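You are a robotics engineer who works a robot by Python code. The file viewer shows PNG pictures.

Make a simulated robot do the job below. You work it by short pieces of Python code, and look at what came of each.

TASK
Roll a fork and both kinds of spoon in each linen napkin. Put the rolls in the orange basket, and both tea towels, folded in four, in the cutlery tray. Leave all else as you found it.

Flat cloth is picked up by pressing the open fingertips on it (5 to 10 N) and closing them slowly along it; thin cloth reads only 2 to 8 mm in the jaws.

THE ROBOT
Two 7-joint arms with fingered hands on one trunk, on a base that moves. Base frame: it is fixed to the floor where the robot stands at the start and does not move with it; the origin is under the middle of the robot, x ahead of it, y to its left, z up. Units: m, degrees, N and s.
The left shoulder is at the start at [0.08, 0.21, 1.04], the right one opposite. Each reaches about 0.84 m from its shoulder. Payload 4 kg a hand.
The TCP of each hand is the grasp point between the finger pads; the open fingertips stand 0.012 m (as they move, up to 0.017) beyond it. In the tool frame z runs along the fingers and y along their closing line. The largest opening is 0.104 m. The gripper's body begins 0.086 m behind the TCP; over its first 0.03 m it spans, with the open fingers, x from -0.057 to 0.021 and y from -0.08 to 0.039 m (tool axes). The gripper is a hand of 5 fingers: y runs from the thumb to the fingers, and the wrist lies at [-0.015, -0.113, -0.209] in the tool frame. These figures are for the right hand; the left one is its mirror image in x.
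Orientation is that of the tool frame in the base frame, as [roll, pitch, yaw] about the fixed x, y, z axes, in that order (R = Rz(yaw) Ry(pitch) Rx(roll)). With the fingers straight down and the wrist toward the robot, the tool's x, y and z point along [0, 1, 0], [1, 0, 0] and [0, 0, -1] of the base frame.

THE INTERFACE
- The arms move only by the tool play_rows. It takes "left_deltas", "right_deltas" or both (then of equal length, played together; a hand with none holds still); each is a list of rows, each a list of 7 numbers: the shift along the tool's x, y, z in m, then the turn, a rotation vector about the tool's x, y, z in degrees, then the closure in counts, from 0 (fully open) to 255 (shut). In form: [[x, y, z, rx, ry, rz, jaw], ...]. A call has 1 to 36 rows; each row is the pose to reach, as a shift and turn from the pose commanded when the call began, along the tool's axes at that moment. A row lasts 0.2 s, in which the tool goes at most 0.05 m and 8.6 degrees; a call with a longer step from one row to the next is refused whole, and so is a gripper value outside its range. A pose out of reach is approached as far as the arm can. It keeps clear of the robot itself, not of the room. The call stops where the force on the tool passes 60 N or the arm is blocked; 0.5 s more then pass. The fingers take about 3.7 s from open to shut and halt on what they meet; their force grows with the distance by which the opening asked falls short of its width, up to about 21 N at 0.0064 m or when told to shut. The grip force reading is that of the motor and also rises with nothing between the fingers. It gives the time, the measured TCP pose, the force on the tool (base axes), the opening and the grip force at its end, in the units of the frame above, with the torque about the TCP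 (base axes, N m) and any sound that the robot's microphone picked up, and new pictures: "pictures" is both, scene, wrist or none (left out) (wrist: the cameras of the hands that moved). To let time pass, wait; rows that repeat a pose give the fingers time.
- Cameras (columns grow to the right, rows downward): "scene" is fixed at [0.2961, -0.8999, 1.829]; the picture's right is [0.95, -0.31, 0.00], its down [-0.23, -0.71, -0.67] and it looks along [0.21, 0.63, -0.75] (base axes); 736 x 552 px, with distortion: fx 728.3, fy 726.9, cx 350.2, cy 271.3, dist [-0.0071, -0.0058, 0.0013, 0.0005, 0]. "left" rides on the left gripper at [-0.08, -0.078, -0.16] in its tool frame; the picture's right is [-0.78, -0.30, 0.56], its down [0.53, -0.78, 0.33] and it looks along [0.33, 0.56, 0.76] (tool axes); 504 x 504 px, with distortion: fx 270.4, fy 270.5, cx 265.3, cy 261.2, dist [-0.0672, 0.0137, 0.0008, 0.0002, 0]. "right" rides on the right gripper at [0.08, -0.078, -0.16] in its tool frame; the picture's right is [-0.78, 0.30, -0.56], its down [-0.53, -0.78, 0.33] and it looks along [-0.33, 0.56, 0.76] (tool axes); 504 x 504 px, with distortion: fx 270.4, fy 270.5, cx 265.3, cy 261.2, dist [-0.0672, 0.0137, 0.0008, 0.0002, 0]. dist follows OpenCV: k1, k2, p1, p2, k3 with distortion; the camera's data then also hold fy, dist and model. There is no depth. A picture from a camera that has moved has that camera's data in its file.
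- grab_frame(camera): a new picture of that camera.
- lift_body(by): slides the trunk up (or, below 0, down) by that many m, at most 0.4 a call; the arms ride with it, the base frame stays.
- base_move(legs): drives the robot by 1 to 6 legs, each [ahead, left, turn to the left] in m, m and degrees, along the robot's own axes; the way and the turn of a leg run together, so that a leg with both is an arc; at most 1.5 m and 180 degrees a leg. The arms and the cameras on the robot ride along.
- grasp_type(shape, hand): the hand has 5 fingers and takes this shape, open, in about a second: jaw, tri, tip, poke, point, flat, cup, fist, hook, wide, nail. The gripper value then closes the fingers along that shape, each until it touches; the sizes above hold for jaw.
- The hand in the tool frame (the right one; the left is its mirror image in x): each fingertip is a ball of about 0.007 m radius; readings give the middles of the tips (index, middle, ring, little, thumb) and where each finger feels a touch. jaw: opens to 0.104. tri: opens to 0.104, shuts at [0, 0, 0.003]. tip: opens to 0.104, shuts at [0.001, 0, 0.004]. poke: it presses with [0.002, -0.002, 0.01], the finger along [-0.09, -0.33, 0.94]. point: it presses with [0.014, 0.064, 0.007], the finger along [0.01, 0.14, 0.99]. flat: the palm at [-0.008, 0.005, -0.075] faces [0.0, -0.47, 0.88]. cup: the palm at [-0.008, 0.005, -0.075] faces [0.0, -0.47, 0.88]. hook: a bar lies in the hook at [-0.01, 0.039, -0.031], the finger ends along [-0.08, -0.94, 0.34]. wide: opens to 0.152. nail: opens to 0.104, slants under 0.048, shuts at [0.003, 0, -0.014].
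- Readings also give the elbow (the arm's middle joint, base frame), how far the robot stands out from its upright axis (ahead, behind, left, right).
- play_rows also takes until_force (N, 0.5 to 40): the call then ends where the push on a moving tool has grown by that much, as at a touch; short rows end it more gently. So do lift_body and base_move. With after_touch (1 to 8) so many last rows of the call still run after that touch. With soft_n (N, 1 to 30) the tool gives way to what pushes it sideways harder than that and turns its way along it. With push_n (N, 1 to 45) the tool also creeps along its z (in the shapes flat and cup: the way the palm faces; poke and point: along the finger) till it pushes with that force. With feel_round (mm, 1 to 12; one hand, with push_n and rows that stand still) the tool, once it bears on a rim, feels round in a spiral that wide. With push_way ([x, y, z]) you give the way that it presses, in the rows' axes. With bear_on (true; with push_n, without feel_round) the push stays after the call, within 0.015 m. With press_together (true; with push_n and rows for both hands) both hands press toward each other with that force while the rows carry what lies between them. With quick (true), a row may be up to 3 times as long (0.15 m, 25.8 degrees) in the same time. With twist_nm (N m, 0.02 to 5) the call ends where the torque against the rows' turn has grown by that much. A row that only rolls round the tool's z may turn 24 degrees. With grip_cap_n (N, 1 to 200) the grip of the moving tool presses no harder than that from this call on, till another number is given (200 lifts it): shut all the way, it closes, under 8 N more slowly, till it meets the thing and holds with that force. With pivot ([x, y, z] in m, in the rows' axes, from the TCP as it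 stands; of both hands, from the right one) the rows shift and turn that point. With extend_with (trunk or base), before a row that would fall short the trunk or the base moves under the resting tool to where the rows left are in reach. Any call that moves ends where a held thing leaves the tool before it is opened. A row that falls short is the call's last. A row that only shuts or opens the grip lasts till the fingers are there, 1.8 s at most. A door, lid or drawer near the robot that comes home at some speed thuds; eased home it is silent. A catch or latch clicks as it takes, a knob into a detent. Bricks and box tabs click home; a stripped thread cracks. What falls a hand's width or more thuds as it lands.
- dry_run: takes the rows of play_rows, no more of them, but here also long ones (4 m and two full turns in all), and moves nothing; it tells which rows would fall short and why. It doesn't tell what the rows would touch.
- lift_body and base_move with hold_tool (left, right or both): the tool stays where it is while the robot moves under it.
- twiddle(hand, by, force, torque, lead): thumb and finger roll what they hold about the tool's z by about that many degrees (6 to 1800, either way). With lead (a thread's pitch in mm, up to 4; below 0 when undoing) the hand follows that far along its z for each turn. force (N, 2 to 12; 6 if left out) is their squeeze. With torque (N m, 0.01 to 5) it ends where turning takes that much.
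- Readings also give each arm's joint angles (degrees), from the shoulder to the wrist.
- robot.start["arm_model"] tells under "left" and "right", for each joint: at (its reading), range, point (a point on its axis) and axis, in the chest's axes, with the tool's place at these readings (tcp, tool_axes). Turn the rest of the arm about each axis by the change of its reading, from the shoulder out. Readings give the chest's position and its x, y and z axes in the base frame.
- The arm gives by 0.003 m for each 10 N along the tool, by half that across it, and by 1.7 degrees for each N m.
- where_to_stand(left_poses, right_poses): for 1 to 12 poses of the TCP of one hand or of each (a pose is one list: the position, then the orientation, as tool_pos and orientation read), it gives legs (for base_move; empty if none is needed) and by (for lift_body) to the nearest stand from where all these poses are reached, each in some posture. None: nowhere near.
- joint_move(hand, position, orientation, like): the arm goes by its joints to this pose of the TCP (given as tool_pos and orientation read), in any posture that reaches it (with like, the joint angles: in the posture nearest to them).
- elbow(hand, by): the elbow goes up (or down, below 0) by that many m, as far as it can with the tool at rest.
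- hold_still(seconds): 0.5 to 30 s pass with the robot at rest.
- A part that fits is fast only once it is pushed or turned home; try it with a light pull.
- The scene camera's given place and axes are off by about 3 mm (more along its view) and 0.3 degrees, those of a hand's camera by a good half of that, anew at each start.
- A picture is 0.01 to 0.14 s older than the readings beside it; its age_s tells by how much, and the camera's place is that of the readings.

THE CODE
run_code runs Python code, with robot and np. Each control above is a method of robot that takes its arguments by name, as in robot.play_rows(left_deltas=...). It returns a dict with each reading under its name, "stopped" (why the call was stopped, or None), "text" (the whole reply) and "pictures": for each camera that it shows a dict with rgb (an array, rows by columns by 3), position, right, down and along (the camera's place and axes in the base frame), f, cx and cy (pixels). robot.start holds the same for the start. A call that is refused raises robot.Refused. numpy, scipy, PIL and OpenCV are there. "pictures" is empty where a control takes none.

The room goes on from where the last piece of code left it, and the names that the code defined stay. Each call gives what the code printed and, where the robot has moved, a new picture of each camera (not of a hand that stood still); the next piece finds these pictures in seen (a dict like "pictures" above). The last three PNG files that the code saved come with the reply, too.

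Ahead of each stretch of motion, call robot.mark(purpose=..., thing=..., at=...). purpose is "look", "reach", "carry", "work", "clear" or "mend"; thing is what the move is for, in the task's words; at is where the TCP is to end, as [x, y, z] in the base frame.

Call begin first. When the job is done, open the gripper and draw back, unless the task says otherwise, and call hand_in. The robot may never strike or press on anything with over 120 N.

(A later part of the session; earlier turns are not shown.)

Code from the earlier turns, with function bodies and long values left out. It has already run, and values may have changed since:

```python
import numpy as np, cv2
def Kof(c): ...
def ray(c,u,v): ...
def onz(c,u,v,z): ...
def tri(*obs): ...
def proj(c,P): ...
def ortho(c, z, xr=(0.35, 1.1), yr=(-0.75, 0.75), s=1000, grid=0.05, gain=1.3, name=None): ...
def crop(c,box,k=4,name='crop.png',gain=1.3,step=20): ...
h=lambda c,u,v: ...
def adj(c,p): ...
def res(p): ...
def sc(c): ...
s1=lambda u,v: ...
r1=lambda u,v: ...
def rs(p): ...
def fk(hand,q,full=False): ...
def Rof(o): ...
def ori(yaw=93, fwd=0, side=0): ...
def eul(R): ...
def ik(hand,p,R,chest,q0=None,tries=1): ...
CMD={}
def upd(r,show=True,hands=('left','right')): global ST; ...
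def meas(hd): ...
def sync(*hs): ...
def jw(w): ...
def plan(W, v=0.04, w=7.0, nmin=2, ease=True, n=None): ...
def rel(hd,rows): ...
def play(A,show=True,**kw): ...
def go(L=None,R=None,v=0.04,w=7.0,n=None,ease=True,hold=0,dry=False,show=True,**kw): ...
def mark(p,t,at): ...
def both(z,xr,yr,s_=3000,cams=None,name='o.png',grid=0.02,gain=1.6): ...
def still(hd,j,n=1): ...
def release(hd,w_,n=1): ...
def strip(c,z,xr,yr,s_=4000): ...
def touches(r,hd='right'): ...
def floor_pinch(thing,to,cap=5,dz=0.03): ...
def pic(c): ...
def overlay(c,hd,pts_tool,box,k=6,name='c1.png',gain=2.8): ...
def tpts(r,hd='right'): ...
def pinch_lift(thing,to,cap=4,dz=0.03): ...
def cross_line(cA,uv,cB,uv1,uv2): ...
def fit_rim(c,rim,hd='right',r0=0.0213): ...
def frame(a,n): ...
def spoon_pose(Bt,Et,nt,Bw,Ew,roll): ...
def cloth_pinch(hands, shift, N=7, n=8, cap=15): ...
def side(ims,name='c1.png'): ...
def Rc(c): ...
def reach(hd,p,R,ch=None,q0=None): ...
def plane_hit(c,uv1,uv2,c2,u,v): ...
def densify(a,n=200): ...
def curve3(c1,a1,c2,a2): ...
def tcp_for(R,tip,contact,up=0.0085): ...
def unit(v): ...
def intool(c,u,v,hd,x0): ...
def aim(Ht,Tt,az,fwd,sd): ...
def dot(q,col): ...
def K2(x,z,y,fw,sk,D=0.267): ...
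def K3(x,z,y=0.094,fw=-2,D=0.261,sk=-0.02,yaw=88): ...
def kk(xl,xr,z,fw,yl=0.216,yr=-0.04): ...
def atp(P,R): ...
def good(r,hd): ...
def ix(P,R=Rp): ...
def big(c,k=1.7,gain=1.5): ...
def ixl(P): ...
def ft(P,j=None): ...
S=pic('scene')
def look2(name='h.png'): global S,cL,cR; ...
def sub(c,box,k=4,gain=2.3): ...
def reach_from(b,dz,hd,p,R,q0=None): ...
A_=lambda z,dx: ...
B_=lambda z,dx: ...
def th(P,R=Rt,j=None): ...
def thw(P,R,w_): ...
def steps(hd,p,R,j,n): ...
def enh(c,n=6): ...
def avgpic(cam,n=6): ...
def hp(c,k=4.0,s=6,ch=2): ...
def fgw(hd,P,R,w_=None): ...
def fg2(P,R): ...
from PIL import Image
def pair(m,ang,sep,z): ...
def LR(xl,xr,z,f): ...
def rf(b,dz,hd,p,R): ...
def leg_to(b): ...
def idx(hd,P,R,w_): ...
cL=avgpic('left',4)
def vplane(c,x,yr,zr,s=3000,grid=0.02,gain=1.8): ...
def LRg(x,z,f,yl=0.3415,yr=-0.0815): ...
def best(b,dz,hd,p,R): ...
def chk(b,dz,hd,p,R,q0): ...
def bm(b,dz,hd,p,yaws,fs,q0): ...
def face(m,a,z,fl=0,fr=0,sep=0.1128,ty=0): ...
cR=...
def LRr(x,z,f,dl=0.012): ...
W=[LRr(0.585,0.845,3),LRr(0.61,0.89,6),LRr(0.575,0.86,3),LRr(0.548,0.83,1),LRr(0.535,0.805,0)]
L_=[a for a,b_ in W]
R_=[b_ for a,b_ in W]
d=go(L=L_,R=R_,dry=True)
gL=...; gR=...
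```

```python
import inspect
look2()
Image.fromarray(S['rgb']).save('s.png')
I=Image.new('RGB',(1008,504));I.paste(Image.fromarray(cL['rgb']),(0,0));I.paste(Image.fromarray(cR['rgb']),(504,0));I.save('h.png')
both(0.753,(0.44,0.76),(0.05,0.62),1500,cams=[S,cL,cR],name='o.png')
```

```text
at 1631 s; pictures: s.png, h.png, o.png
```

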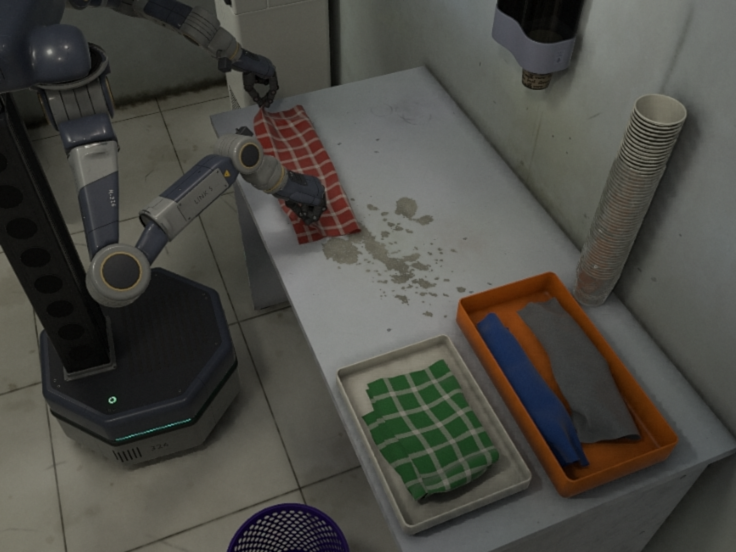

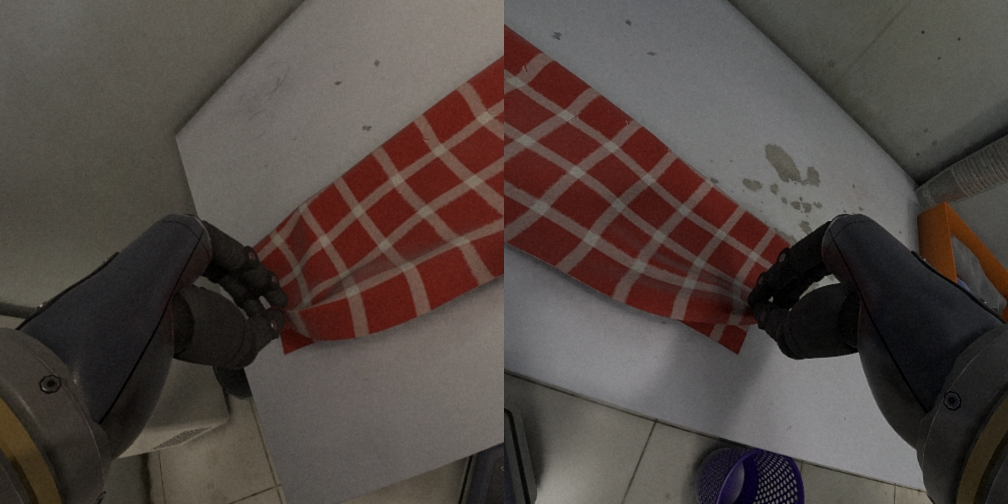

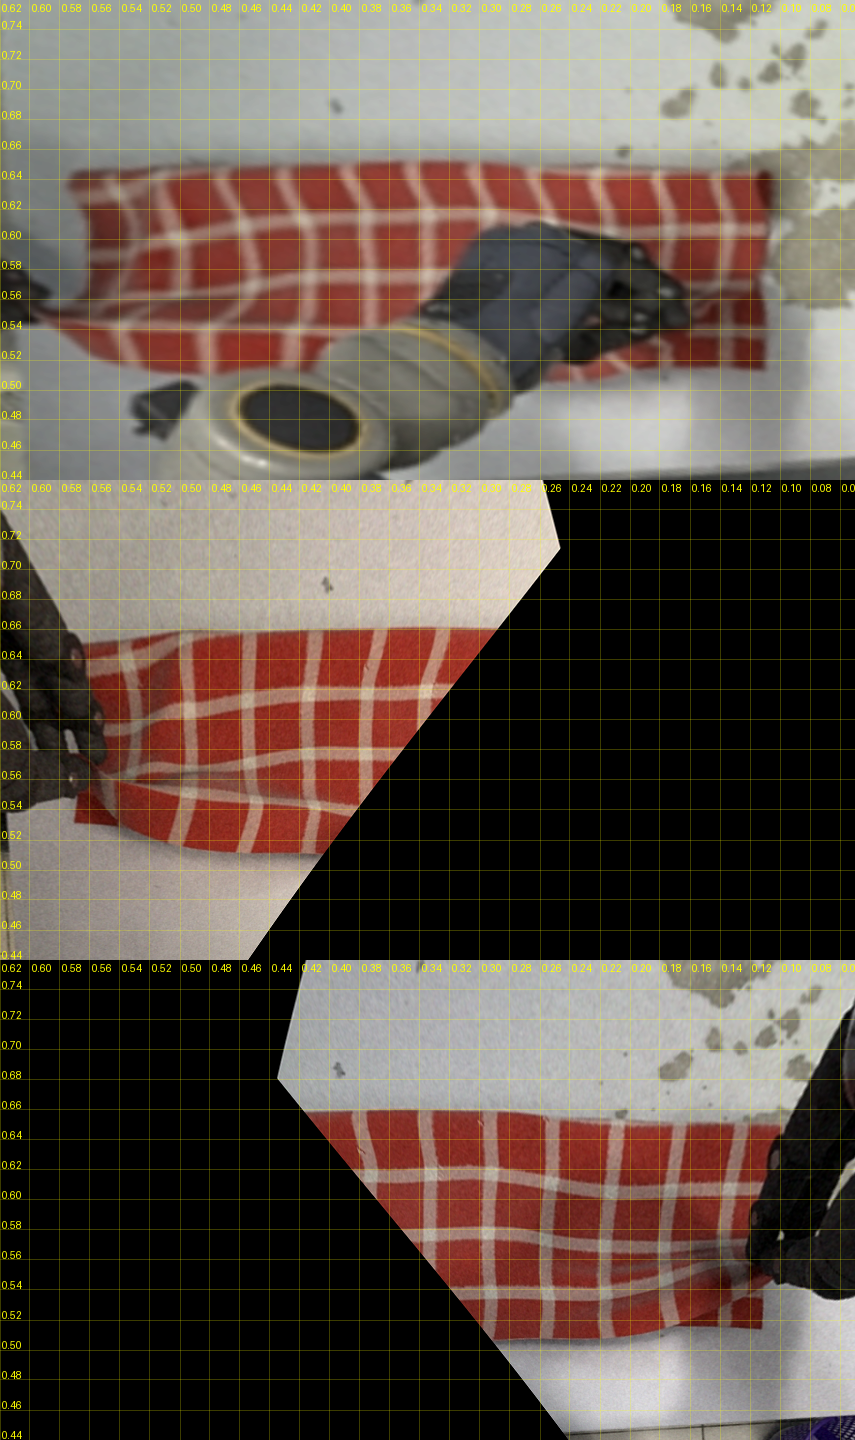

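```python
mark('work','red tea towel',[0.54,0.5425,0.772])
r=go(L=[([0.540,0.5435,0.773],ori(90,0),None)],R=[([0.526,0.127,0.773],ori(90,0),None)],v=0.012)
look2()
both(0.755,(0.44,0.76),(0.05,0.62),1500,cams=[S,cL,cR],name='o.png')
```

```text
t 1632.6 stopped: None
  left [0.5401, 0.5437, 0.7728] [-179.9, 0.2, 90.1] F [-0.4, 1.0, 1.6] w 0.0033 gf 18.0 q [60.5, 53.7, -108.0, 114.2, 17.3, -72.8, 64.3] el [0.286, 0.825, 0.966]
  right [0.5268, 0.1268, 0.7731] [179.7, -0.1, 90.1] F [-0.7, -0.7, 0.0] w 0.0004 gf 17.5 q [90.3, 51.2, -108.8, 115.8, 26.6, -61.0, 36.1] el [0.162, -0.056, 0.955]
  > left joints allow a turn about the tool's z of: [50.0, -50.0]
  > right joints allow a turn about the tool's z of: [70.0, -210.0]
  > stops so far: 1, the hardest at 63 N
at 1633 s; pictures: scene, right, left, o.png
```

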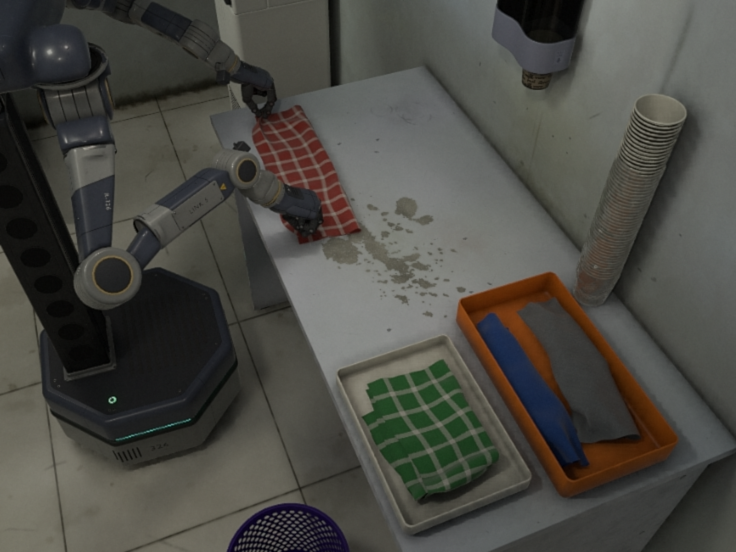

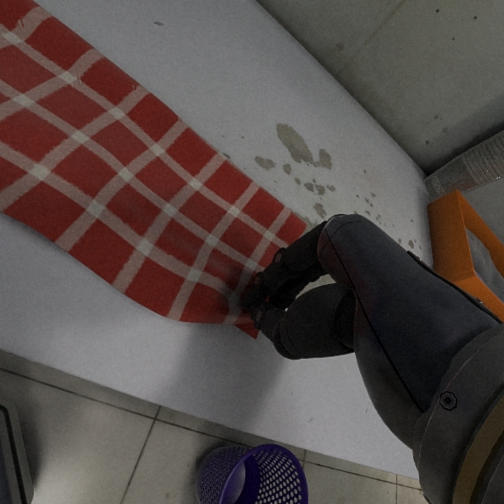

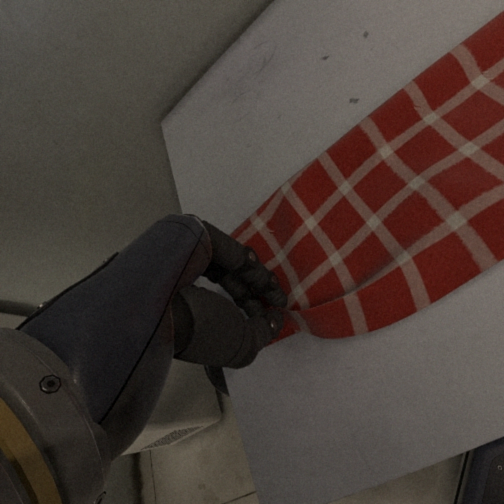

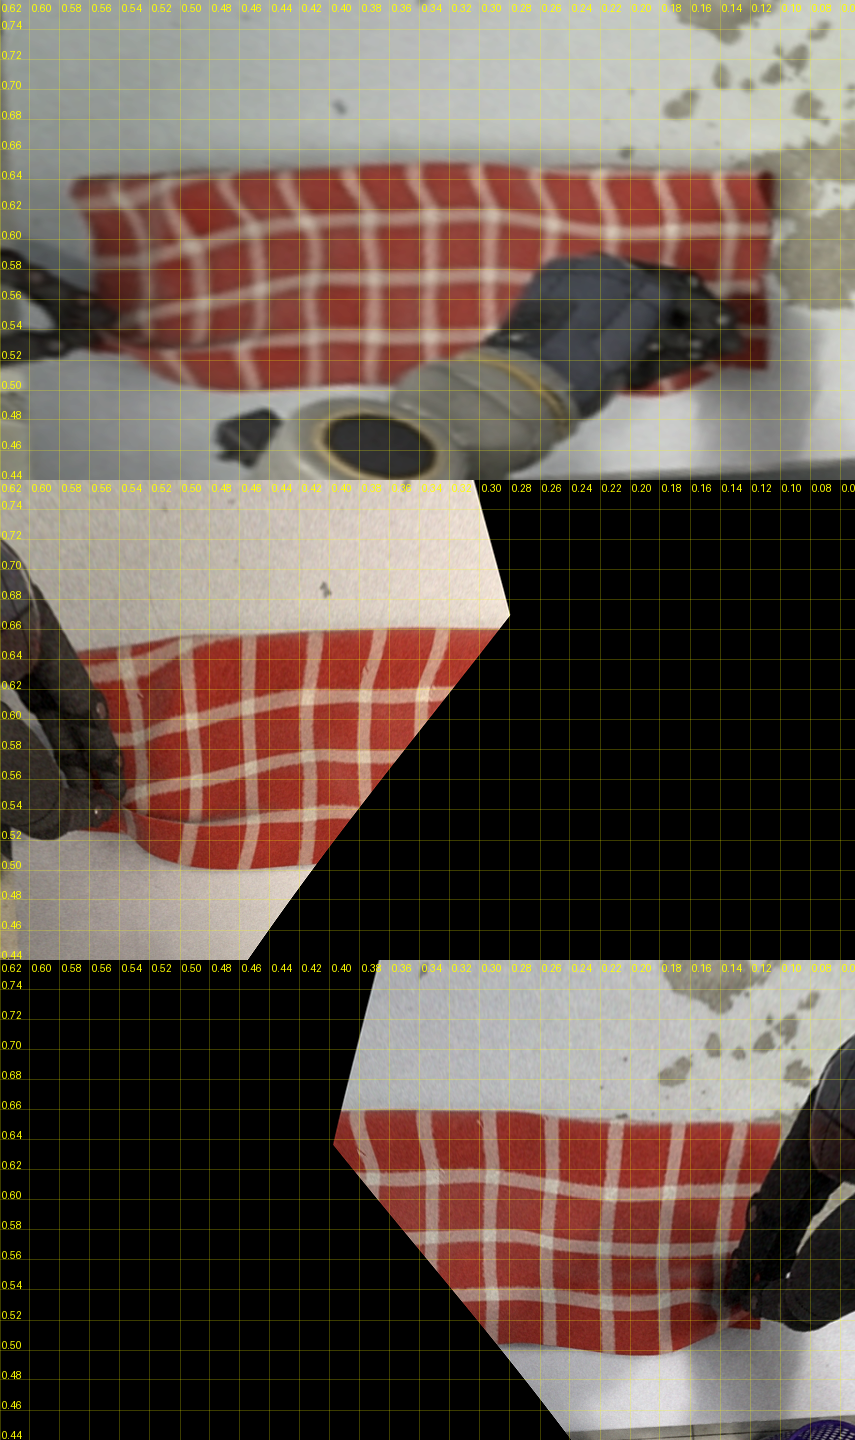

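```python
mark('clear','red tea towel',[0.526,0.5435,0.845])
A={hd:steps(hd,CMD[hd][0]+np.array([-0.012,0,0.003]),ori(90,-4),jw(0.036),4) for hd in ('left','right')}
for hd in A:
    A[hd]=[(p,R,255+(jw(0.036)-255)*(i+1)/4) for i,(p,R,j) in enumerate(A[hd])]+[A[hd][-1]]*3
r=play(A)
r=go(L=[([0.524,0.5435,0.845],ori(90,-4),None)],R=[([0.510,0.127,0.845],ori(90,-4),None)],v=0.02)
look2()
both(0.755,(0.44,0.76),(0.05,0.62),1500,cams=[S,cL,cR],name='o.png')
```

```text
t 1634.0 stopped: None
  left [0.528, 0.5436, 0.7759] [-176.2, -0.2, 90.2] F [0.0, -0.2, -0.6] w 0.0345 gf 0.0 q [59.4, 54.4, -106.1, 115.0, 22.1, -76.3, 63.0] el [0.29, 0.825, 0.968]
  right [0.5146, 0.1269, 0.776] [-175.7, 0.2, 90.1] F [0.6, -0.6, -1.1] w 0.0352 gf 0.1 q [87.8, 52.9, -106.4, 116.3, 31.4, -66.4, 35.9] el [0.172, -0.062, 0.962]
  > left_mean force: [-0.19, -0.16, -0.49]
  > right_mean force: [0.7, -0.5, -1.08]
  > left joints allow a turn about the tool's z of: [220.0, -50.0]
  > right joints allow a turn about the tool's z of: [60.0, -210.0]
  > stops so far: 1, the hardest at 63 N
t 1635.6 stopped: None
  left [0.5245, 0.5432, 0.8447] [-176.2, -0.2, 90.2] F [-0.5, 0.2, -0.1] w 0.0345 gf 0.0 q [55.3, 61.1, -94.6, 121.7, 32.8, -86.4, 62.8] el [0.315, 0.83, 0.995]
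  right [0.5102, 0.1269, 0.8453] [-175.8, 0.2, 90.1] F [-0.6, 1.1, -1.1] w 0.0352 gf 0.0 q [83.8, 58.6, -94.1, 123.2, 41.4, -77.1, 36.8] el [0.19, -0.076, 0.983]
  > left joints allow a turn about the tool's z of: [230.0, -100.0]
  > right joints allow a turn about the tool's z of: [50.0, -210.0]
  > stops so far: 1, the hardest at 63 N
at 1636 s; pictures: scene, right, left, o.png
```

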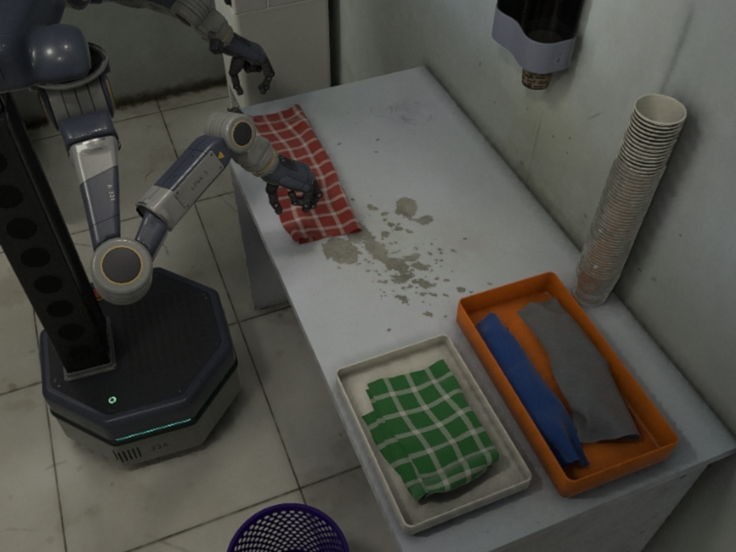

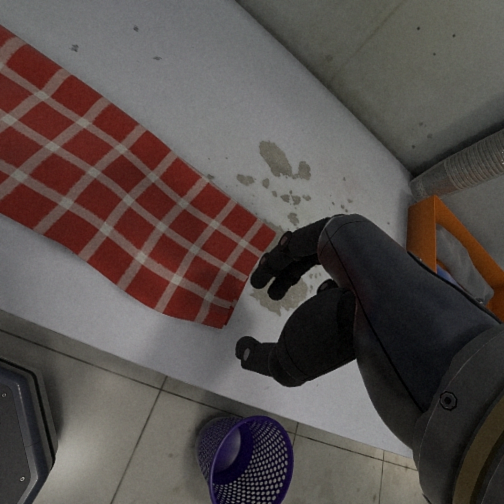

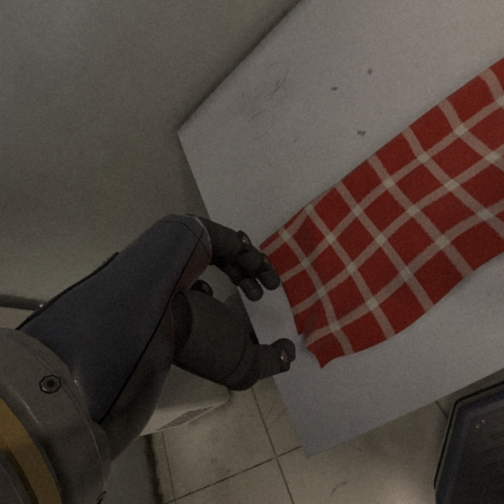

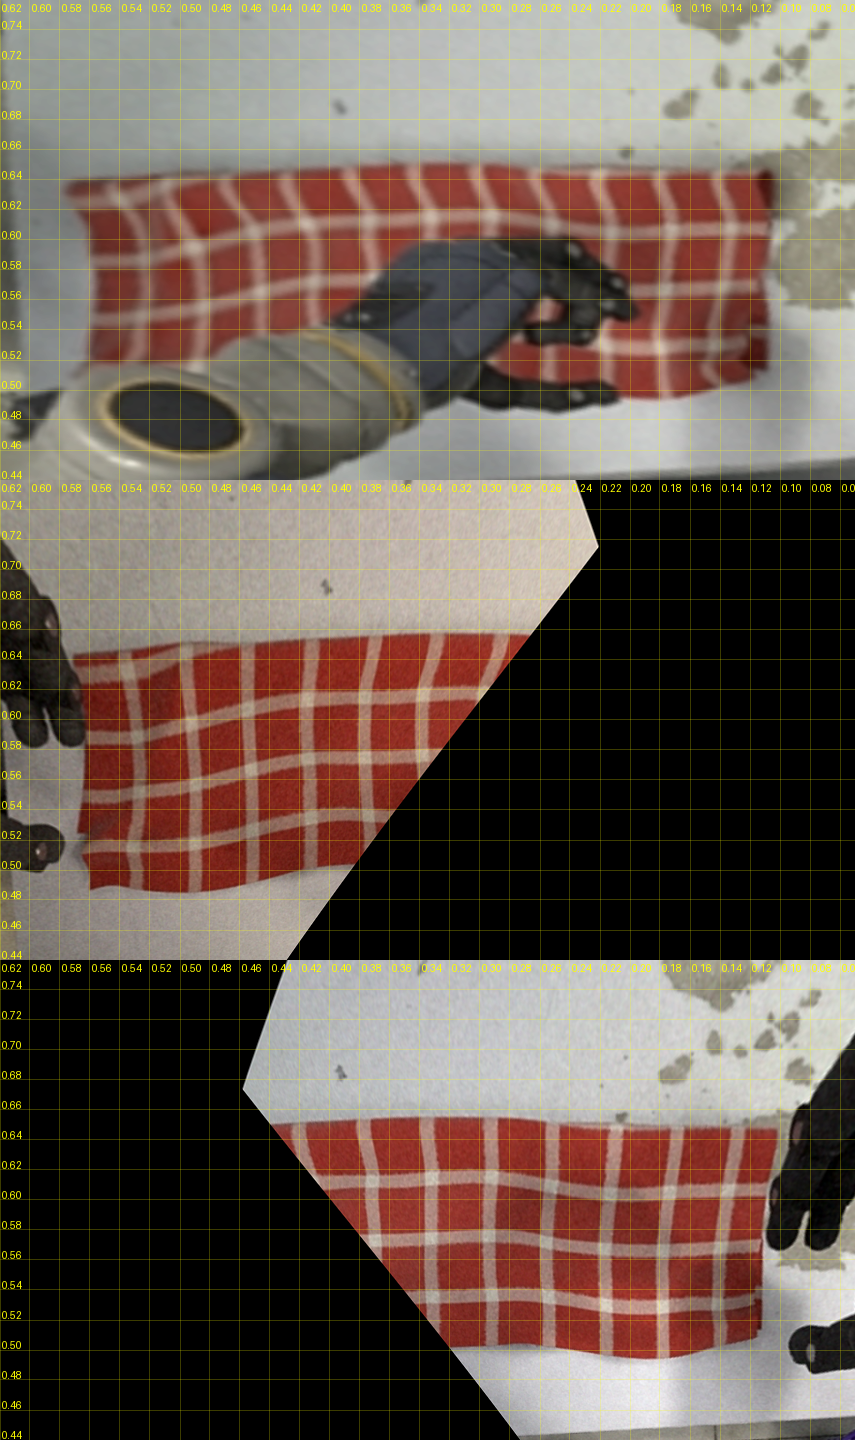

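```python
aL=avgpic('left',6);aR=avgpic('right',6);aS=avgpic('scene',6)
I=Image.new('RGB',(1500,900));I.paste(sub(aL,(240,190,420,400),4,2.6),(0,0));I.paste(sub(aR,(120,170,300,360),4,2.6),(740,0));I.save('h.png')
sub(aS,(220,80,380,260),5,1.8).save('s.png')
```

```text
at 1636 s; pictures: h.png, s.png
```

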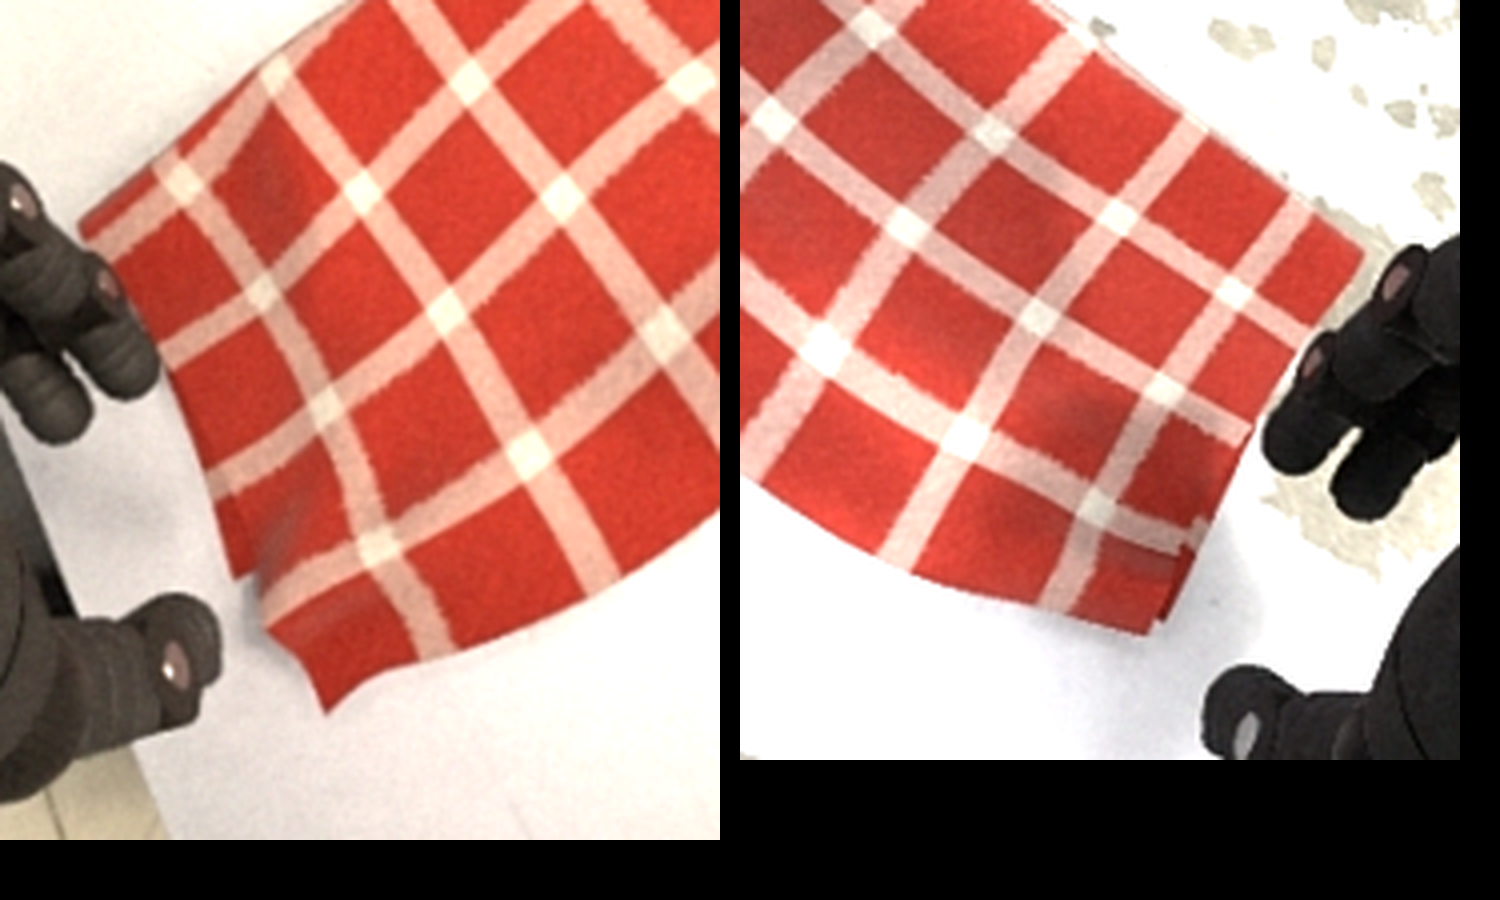

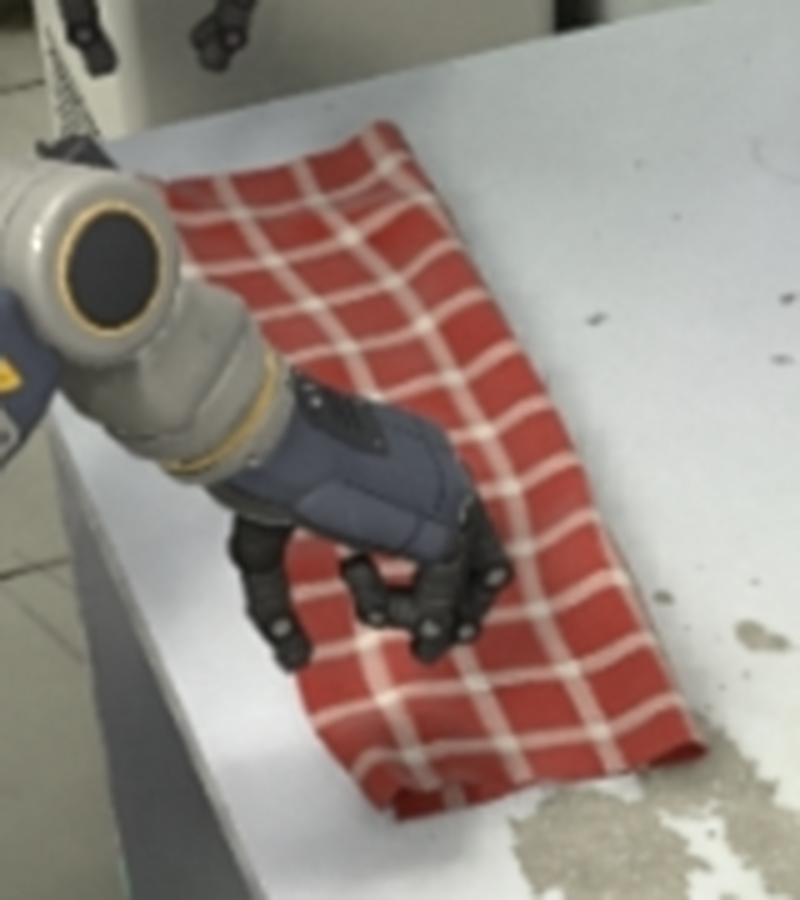

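```python
mark('mend','red tea towel',[0.5125,0.543,0.768])
r=go(L=[([0.5125,0.543,0.80],ori(90,0),jw(0.028)),([0.5125,0.543,0.767],ori(90,0),jw(0.028))],v=0.02)
aL=avgpic('left',4)
sub(aL,(200,200,400,400),4,2.6).save('h.png')
```

```text
t 1637.2 stopped: None
  left [0.5127, 0.543, 0.7664] [179.9, 0.0, 90.2] F [-0.4, -0.6, 1.2] w 0.0286 gf 0.1 q [64.3, 53.2, -114.5, 118.3, 12.8, -73.4, 67.8] el [0.271, 0.831, 0.965]
  > left joints allow a turn about the tool's z of: [50.0, -50.0]
  > stops so far: 1, the hardest at 63 N
at 1637 s; pictures: scene, left, h.png
```

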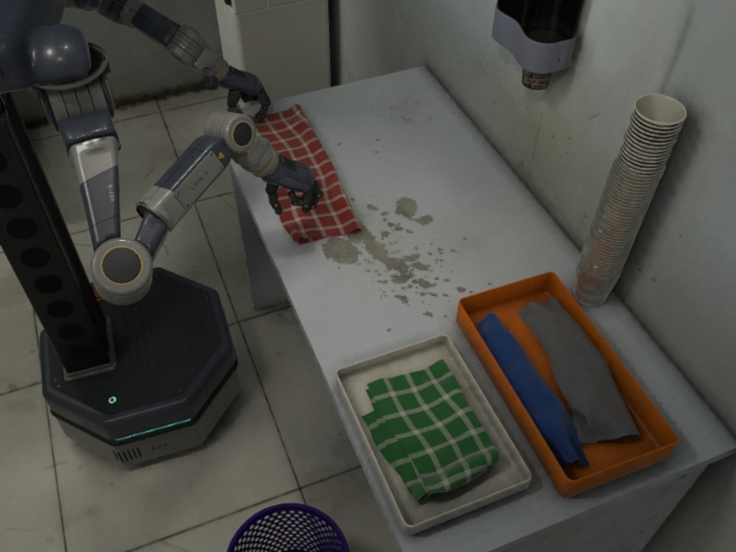

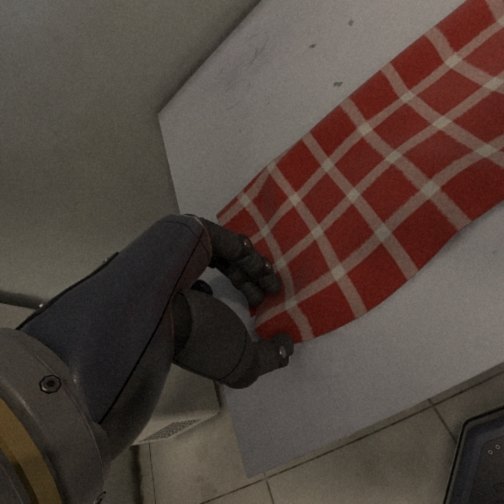

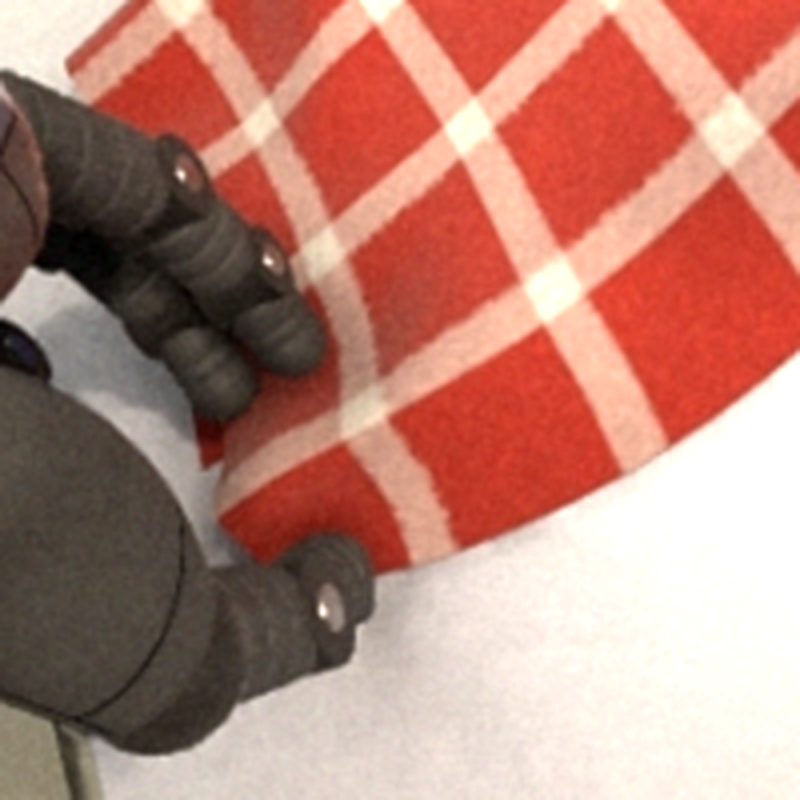

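```python
r=cloth_pinch(['left'],[0.010,0,0],N=5,n=6,cap=18)
print(good(r,'left'))
sync('left');p=CMD['left'][0]
r=go(L=[([p[0]+0.008,0.543,0.79],ori(90,0),None)],v=0.012)
print(good(r,'left'))
aL=avgpic('left',4)
sub(aL,(200,200,400,400),4,2.6).save('h.png')
```

```text
t 1638.2 stopped: None
  left [0.5126, 0.5431, 0.764] [179.9, 0.0, 90.2] F [-0.2, -0.8, 2.4] w 0.0286 gf 0.1 q [64.5, 53.0, -115.0, 118.0, 12.4, -73.0, 68.0] el [0.27, 0.831, 0.964]
  > left_mean force: [-0.27, -0.48, 1.65]
  > right_mean force: [-0.57, 1.25, -1.11]
  > left joints allow a turn about the tool's z of: [50.0, -50.0]
  > stops so far: 1, the hardest at 63 N
t 1640.5 stopped: None
  left [0.523, 0.5429, 0.7639] [179.8, 0.0, 90.2] F [-1.1, -1.3, 5.9] w 0.0 gf 18.0 q [63.0, 53.1, -112.9, 116.2, 13.6, -72.4, 67.0] el [0.276, 0.828, 0.964]
  > left_mean force: [-0.42, -0.42, 6.1]
  > right_mean force: [-0.59, 1.26, -1.16]
  > left joints allow a turn about the tool's z of: [50.0, -50.0]
  > stops so far: 1, the hardest at 63 N
left [[-0.0098, 0.0024, 0.0043], [0.0091, 0.0041, 0.0038], [0.0244, -0.0072, -0.0545], [0.0361, -0.0087, -0.062], [0.0005, -0.0098, 0.0039]]
(0.016, 0.016)
t 1642.0 stopped: None
  left [0.5309, 0.5432, 0.7874] [-179.9, 0.0, 89.7] F [-0.9, -0.6, 0.9] w 0.0 gf 18.0 q [60.8, 55.0, -107.5, 117.6, 18.4, -75.3, 64.5] el [0.286, 0.829, 0.971]
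  > left joints allow a turn about the tool's z of: [50.0, -50.0]
  > stops so far: 1, the hardest at 63 N
(0.0137, 0.015)
at 1642 s; pictures: scene, left, h.png
```

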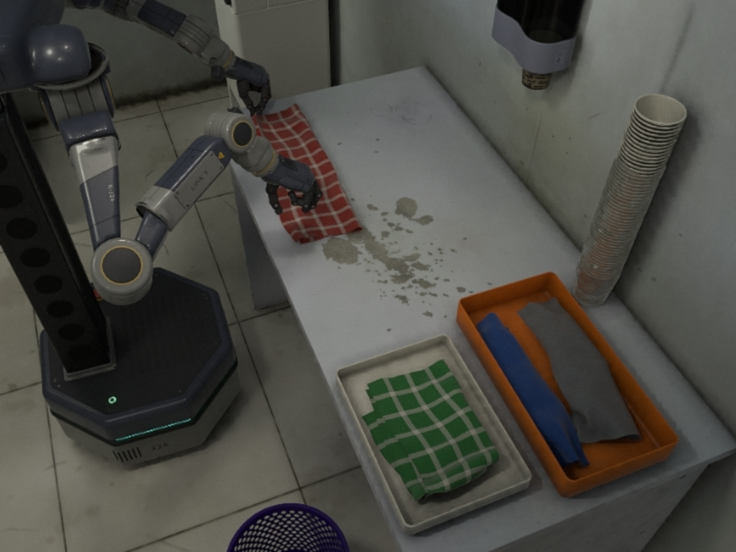

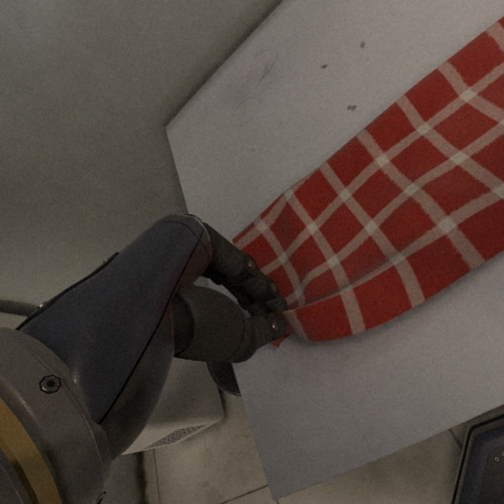

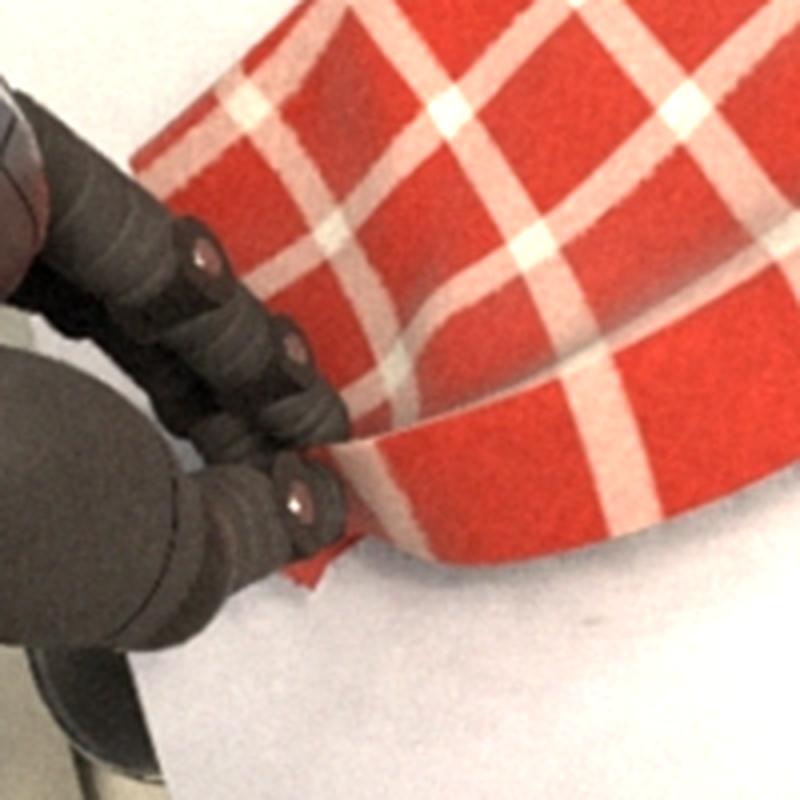

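```python
r=go(L=[([0.555,0.543,0.812],ori(90,0),None),([0.592,0.541,0.830],ori(90,0),None)],v=0.014)
print(good(r,'left'))
look2()
both(0.753,(0.44,0.76),(0.25,0.62),2000,cams=[S,cL],name='o.png')
```

```text
t 1644.0 stopped: None
  left [0.592, 0.5408, 0.8274] [-179.9, 0.0, 89.6] F [-1.1, 0.8, 0.2] w 0.0 gf 17.5 q [50.4, 61.0, -93.1, 109.1, 30.1, -76.7, 59.3] el [0.333, 0.817, 0.994]
  > left joints allow a turn about the tool's z of: [210.0, -120.0]
  > stops so far: 1, the hardest at 63 N
(0.0137, 0.015)
at 1644 s; pictures: scene, left, o.png
```

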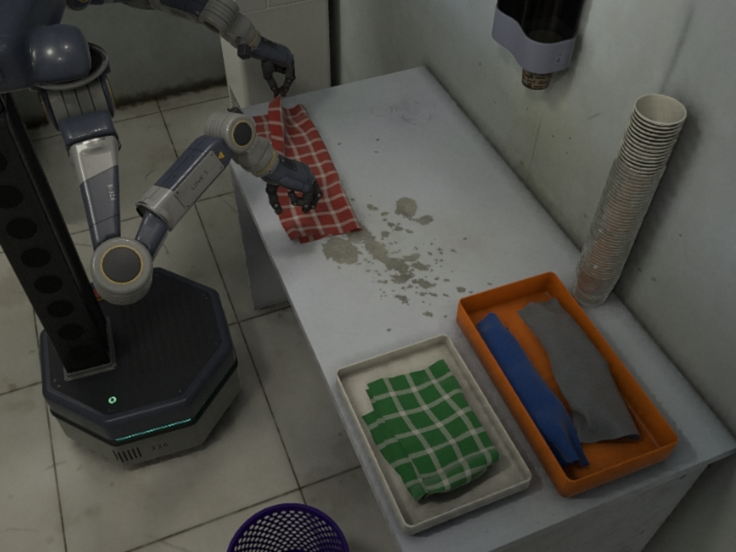

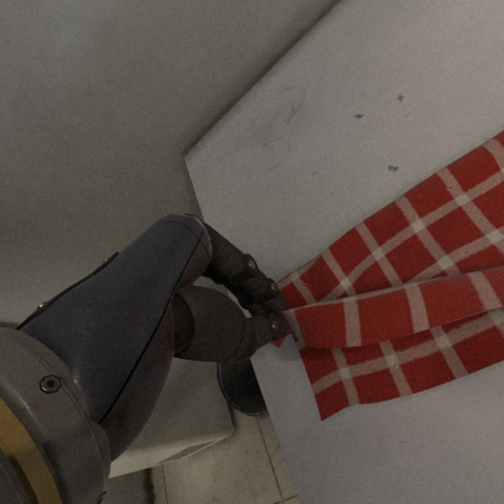

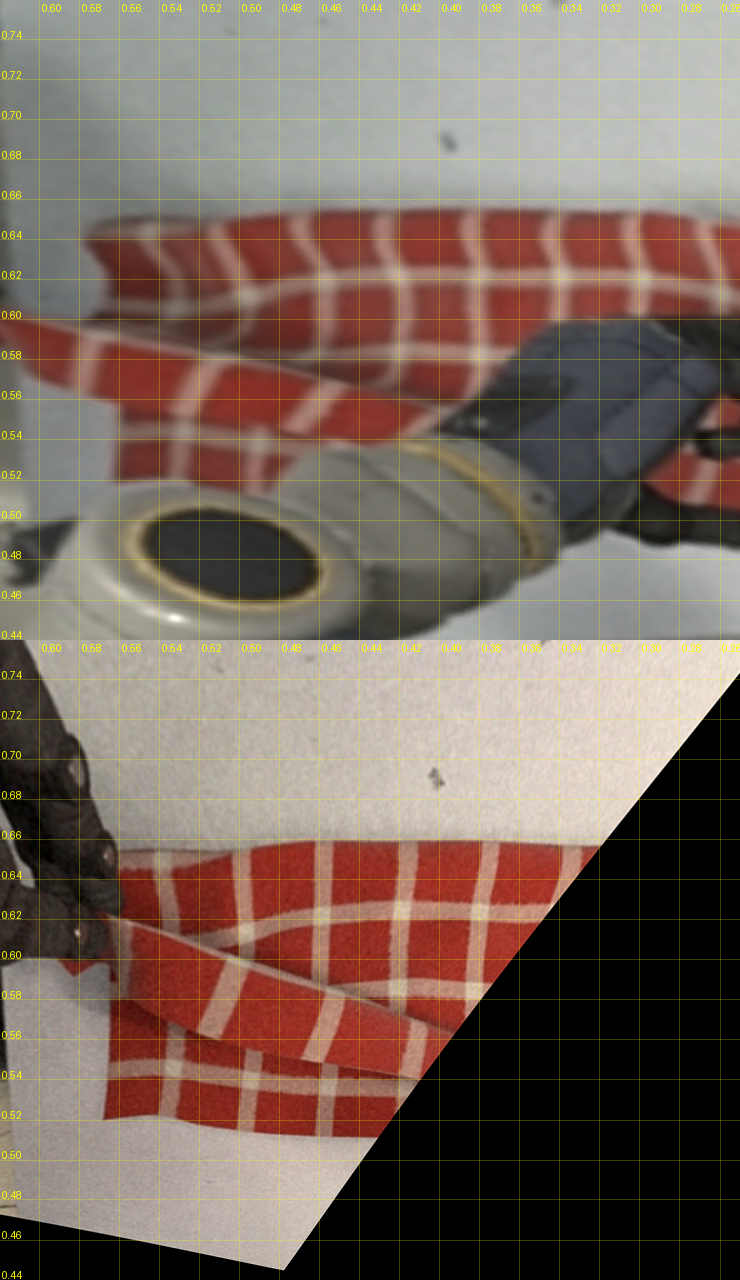

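```python
r=go(L=[([0.566,0.5425,0.812],ori(90,0),None),([0.552,0.5435,0.793],ori(90,0),None),([0.548,0.5435,0.774],ori(90,0),None)],v=0.012)
print(good(r,'left'))
look2()
both(0.753,(0.44,0.76),(0.05,0.62),1500,cams=[S,cL,cR],name='o.png')
```

```text
t 1646.7 stopped: None
  left [0.5476, 0.5436, 0.7719] [180.0, -0.1, 89.7] F [-1.4, -1.5, 3.0] w 0.0 gf 17.7 q [59.3, 54.1, -107.0, 112.8, 18.1, -72.1, 63.6] el [0.29, 0.824, 0.967]
  > left joints allow a turn about the tool's z of: [50.0, -110.0]
  > stops so far: 1, the hardest at 63 N
(0.0137, 0.015)
at 1647 s; pictures: scene, left, o.png
```

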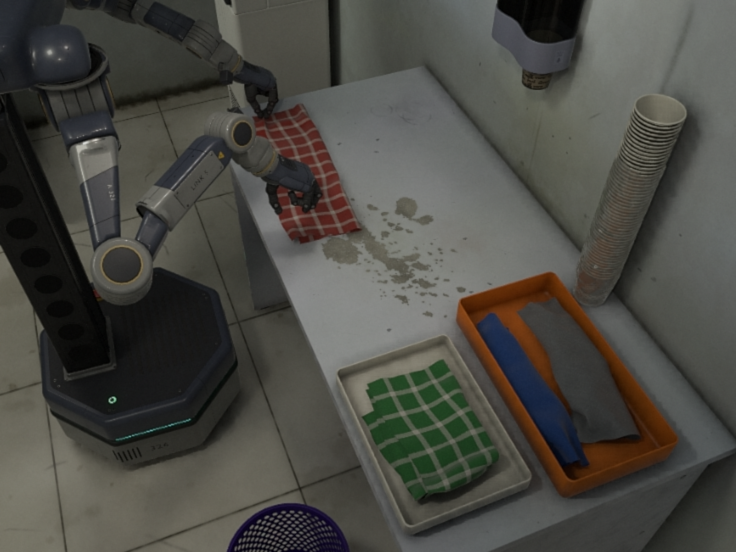

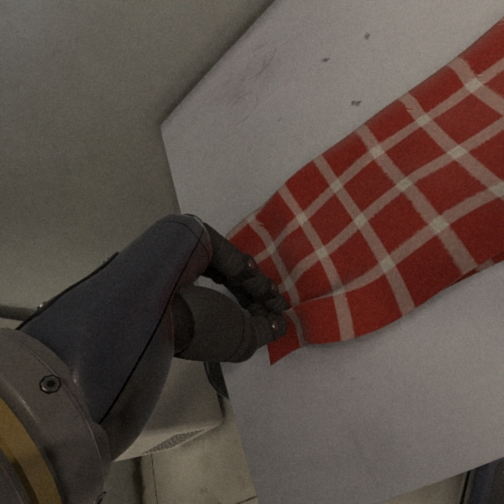

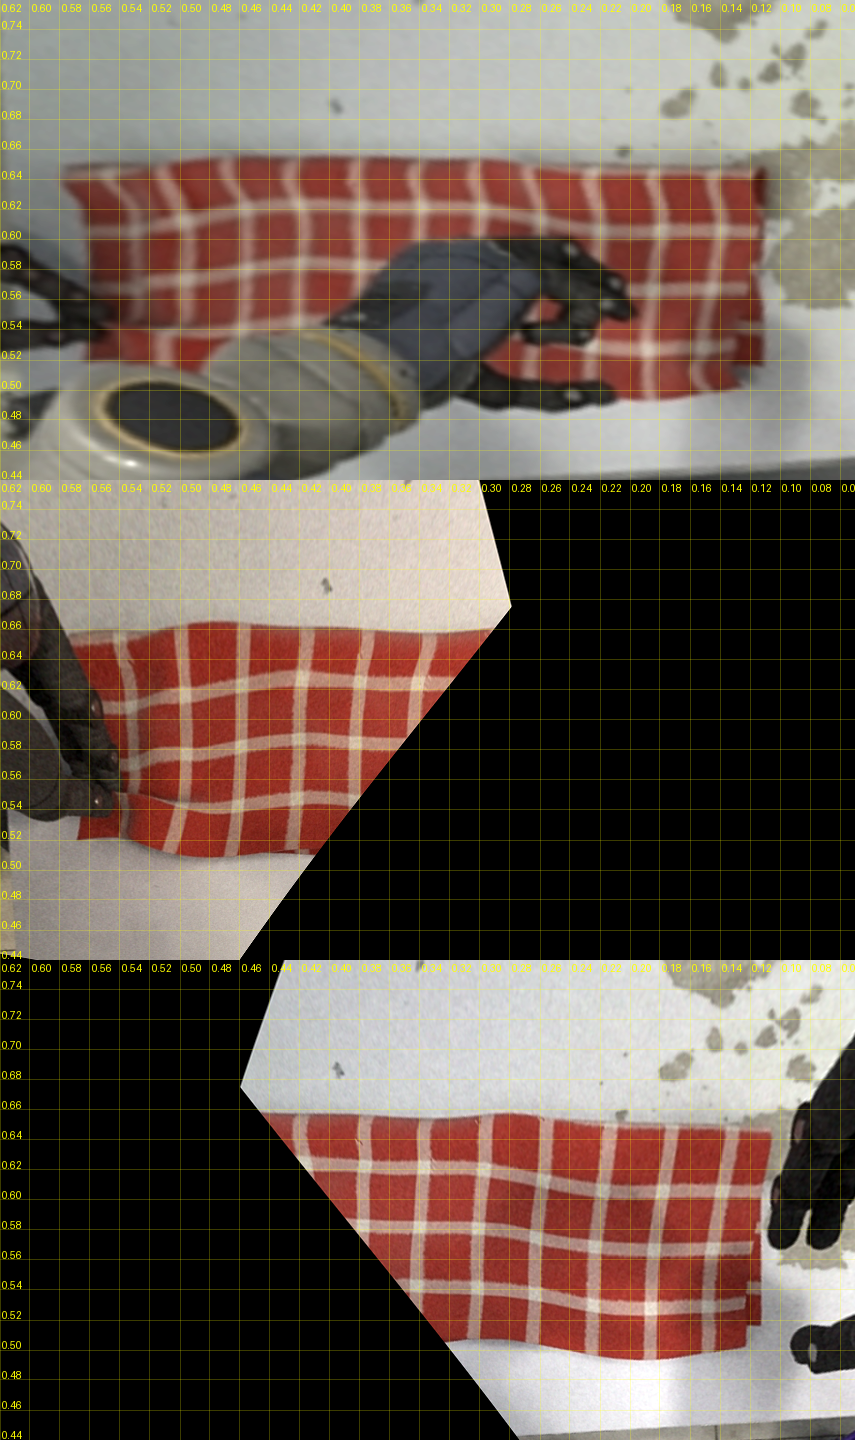

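```python
mark('clear','red tea towel',[0.54,0.5435,0.845])
hd='left'
A={hd:steps(hd,CMD[hd][0]+np.array([-0.008,0,0.004]),ori(90,-2),jw(0.032),4)}
A[hd]=[(p,R,255+(jw(0.032)-255)*(i+1)/4) for i,(p,R,j) in enumerate(A[hd])]+[A[hd][-1]]*2
r=play(A,show=False)
r=go(L=[([0.540,0.5435,0.845],ori(90,-2),None)],v=0.02)
look2()
both(0.755,(0.44,0.76),(0.05,0.62),1500,cams=[S,cL,cR],name='o.png')
```

```text
t 1649.4 stopped: None
  left [0.5398, 0.5433, 0.842] [-177.7, 0.2, 89.6] F [-1.5, 1.3, -0.4] w 0.0306 gf 0.1 q [55.2, 60.7, -94.3, 119.6, 31.6, -83.6, 61.3] el [0.314, 0.829, 0.992]
  > left joints allow a turn about the tool's z of: [220.0, -100.0]
  > stops so far: 1, the hardest at 63 N
at 1649 s; pictures: scene, left, o.png
```

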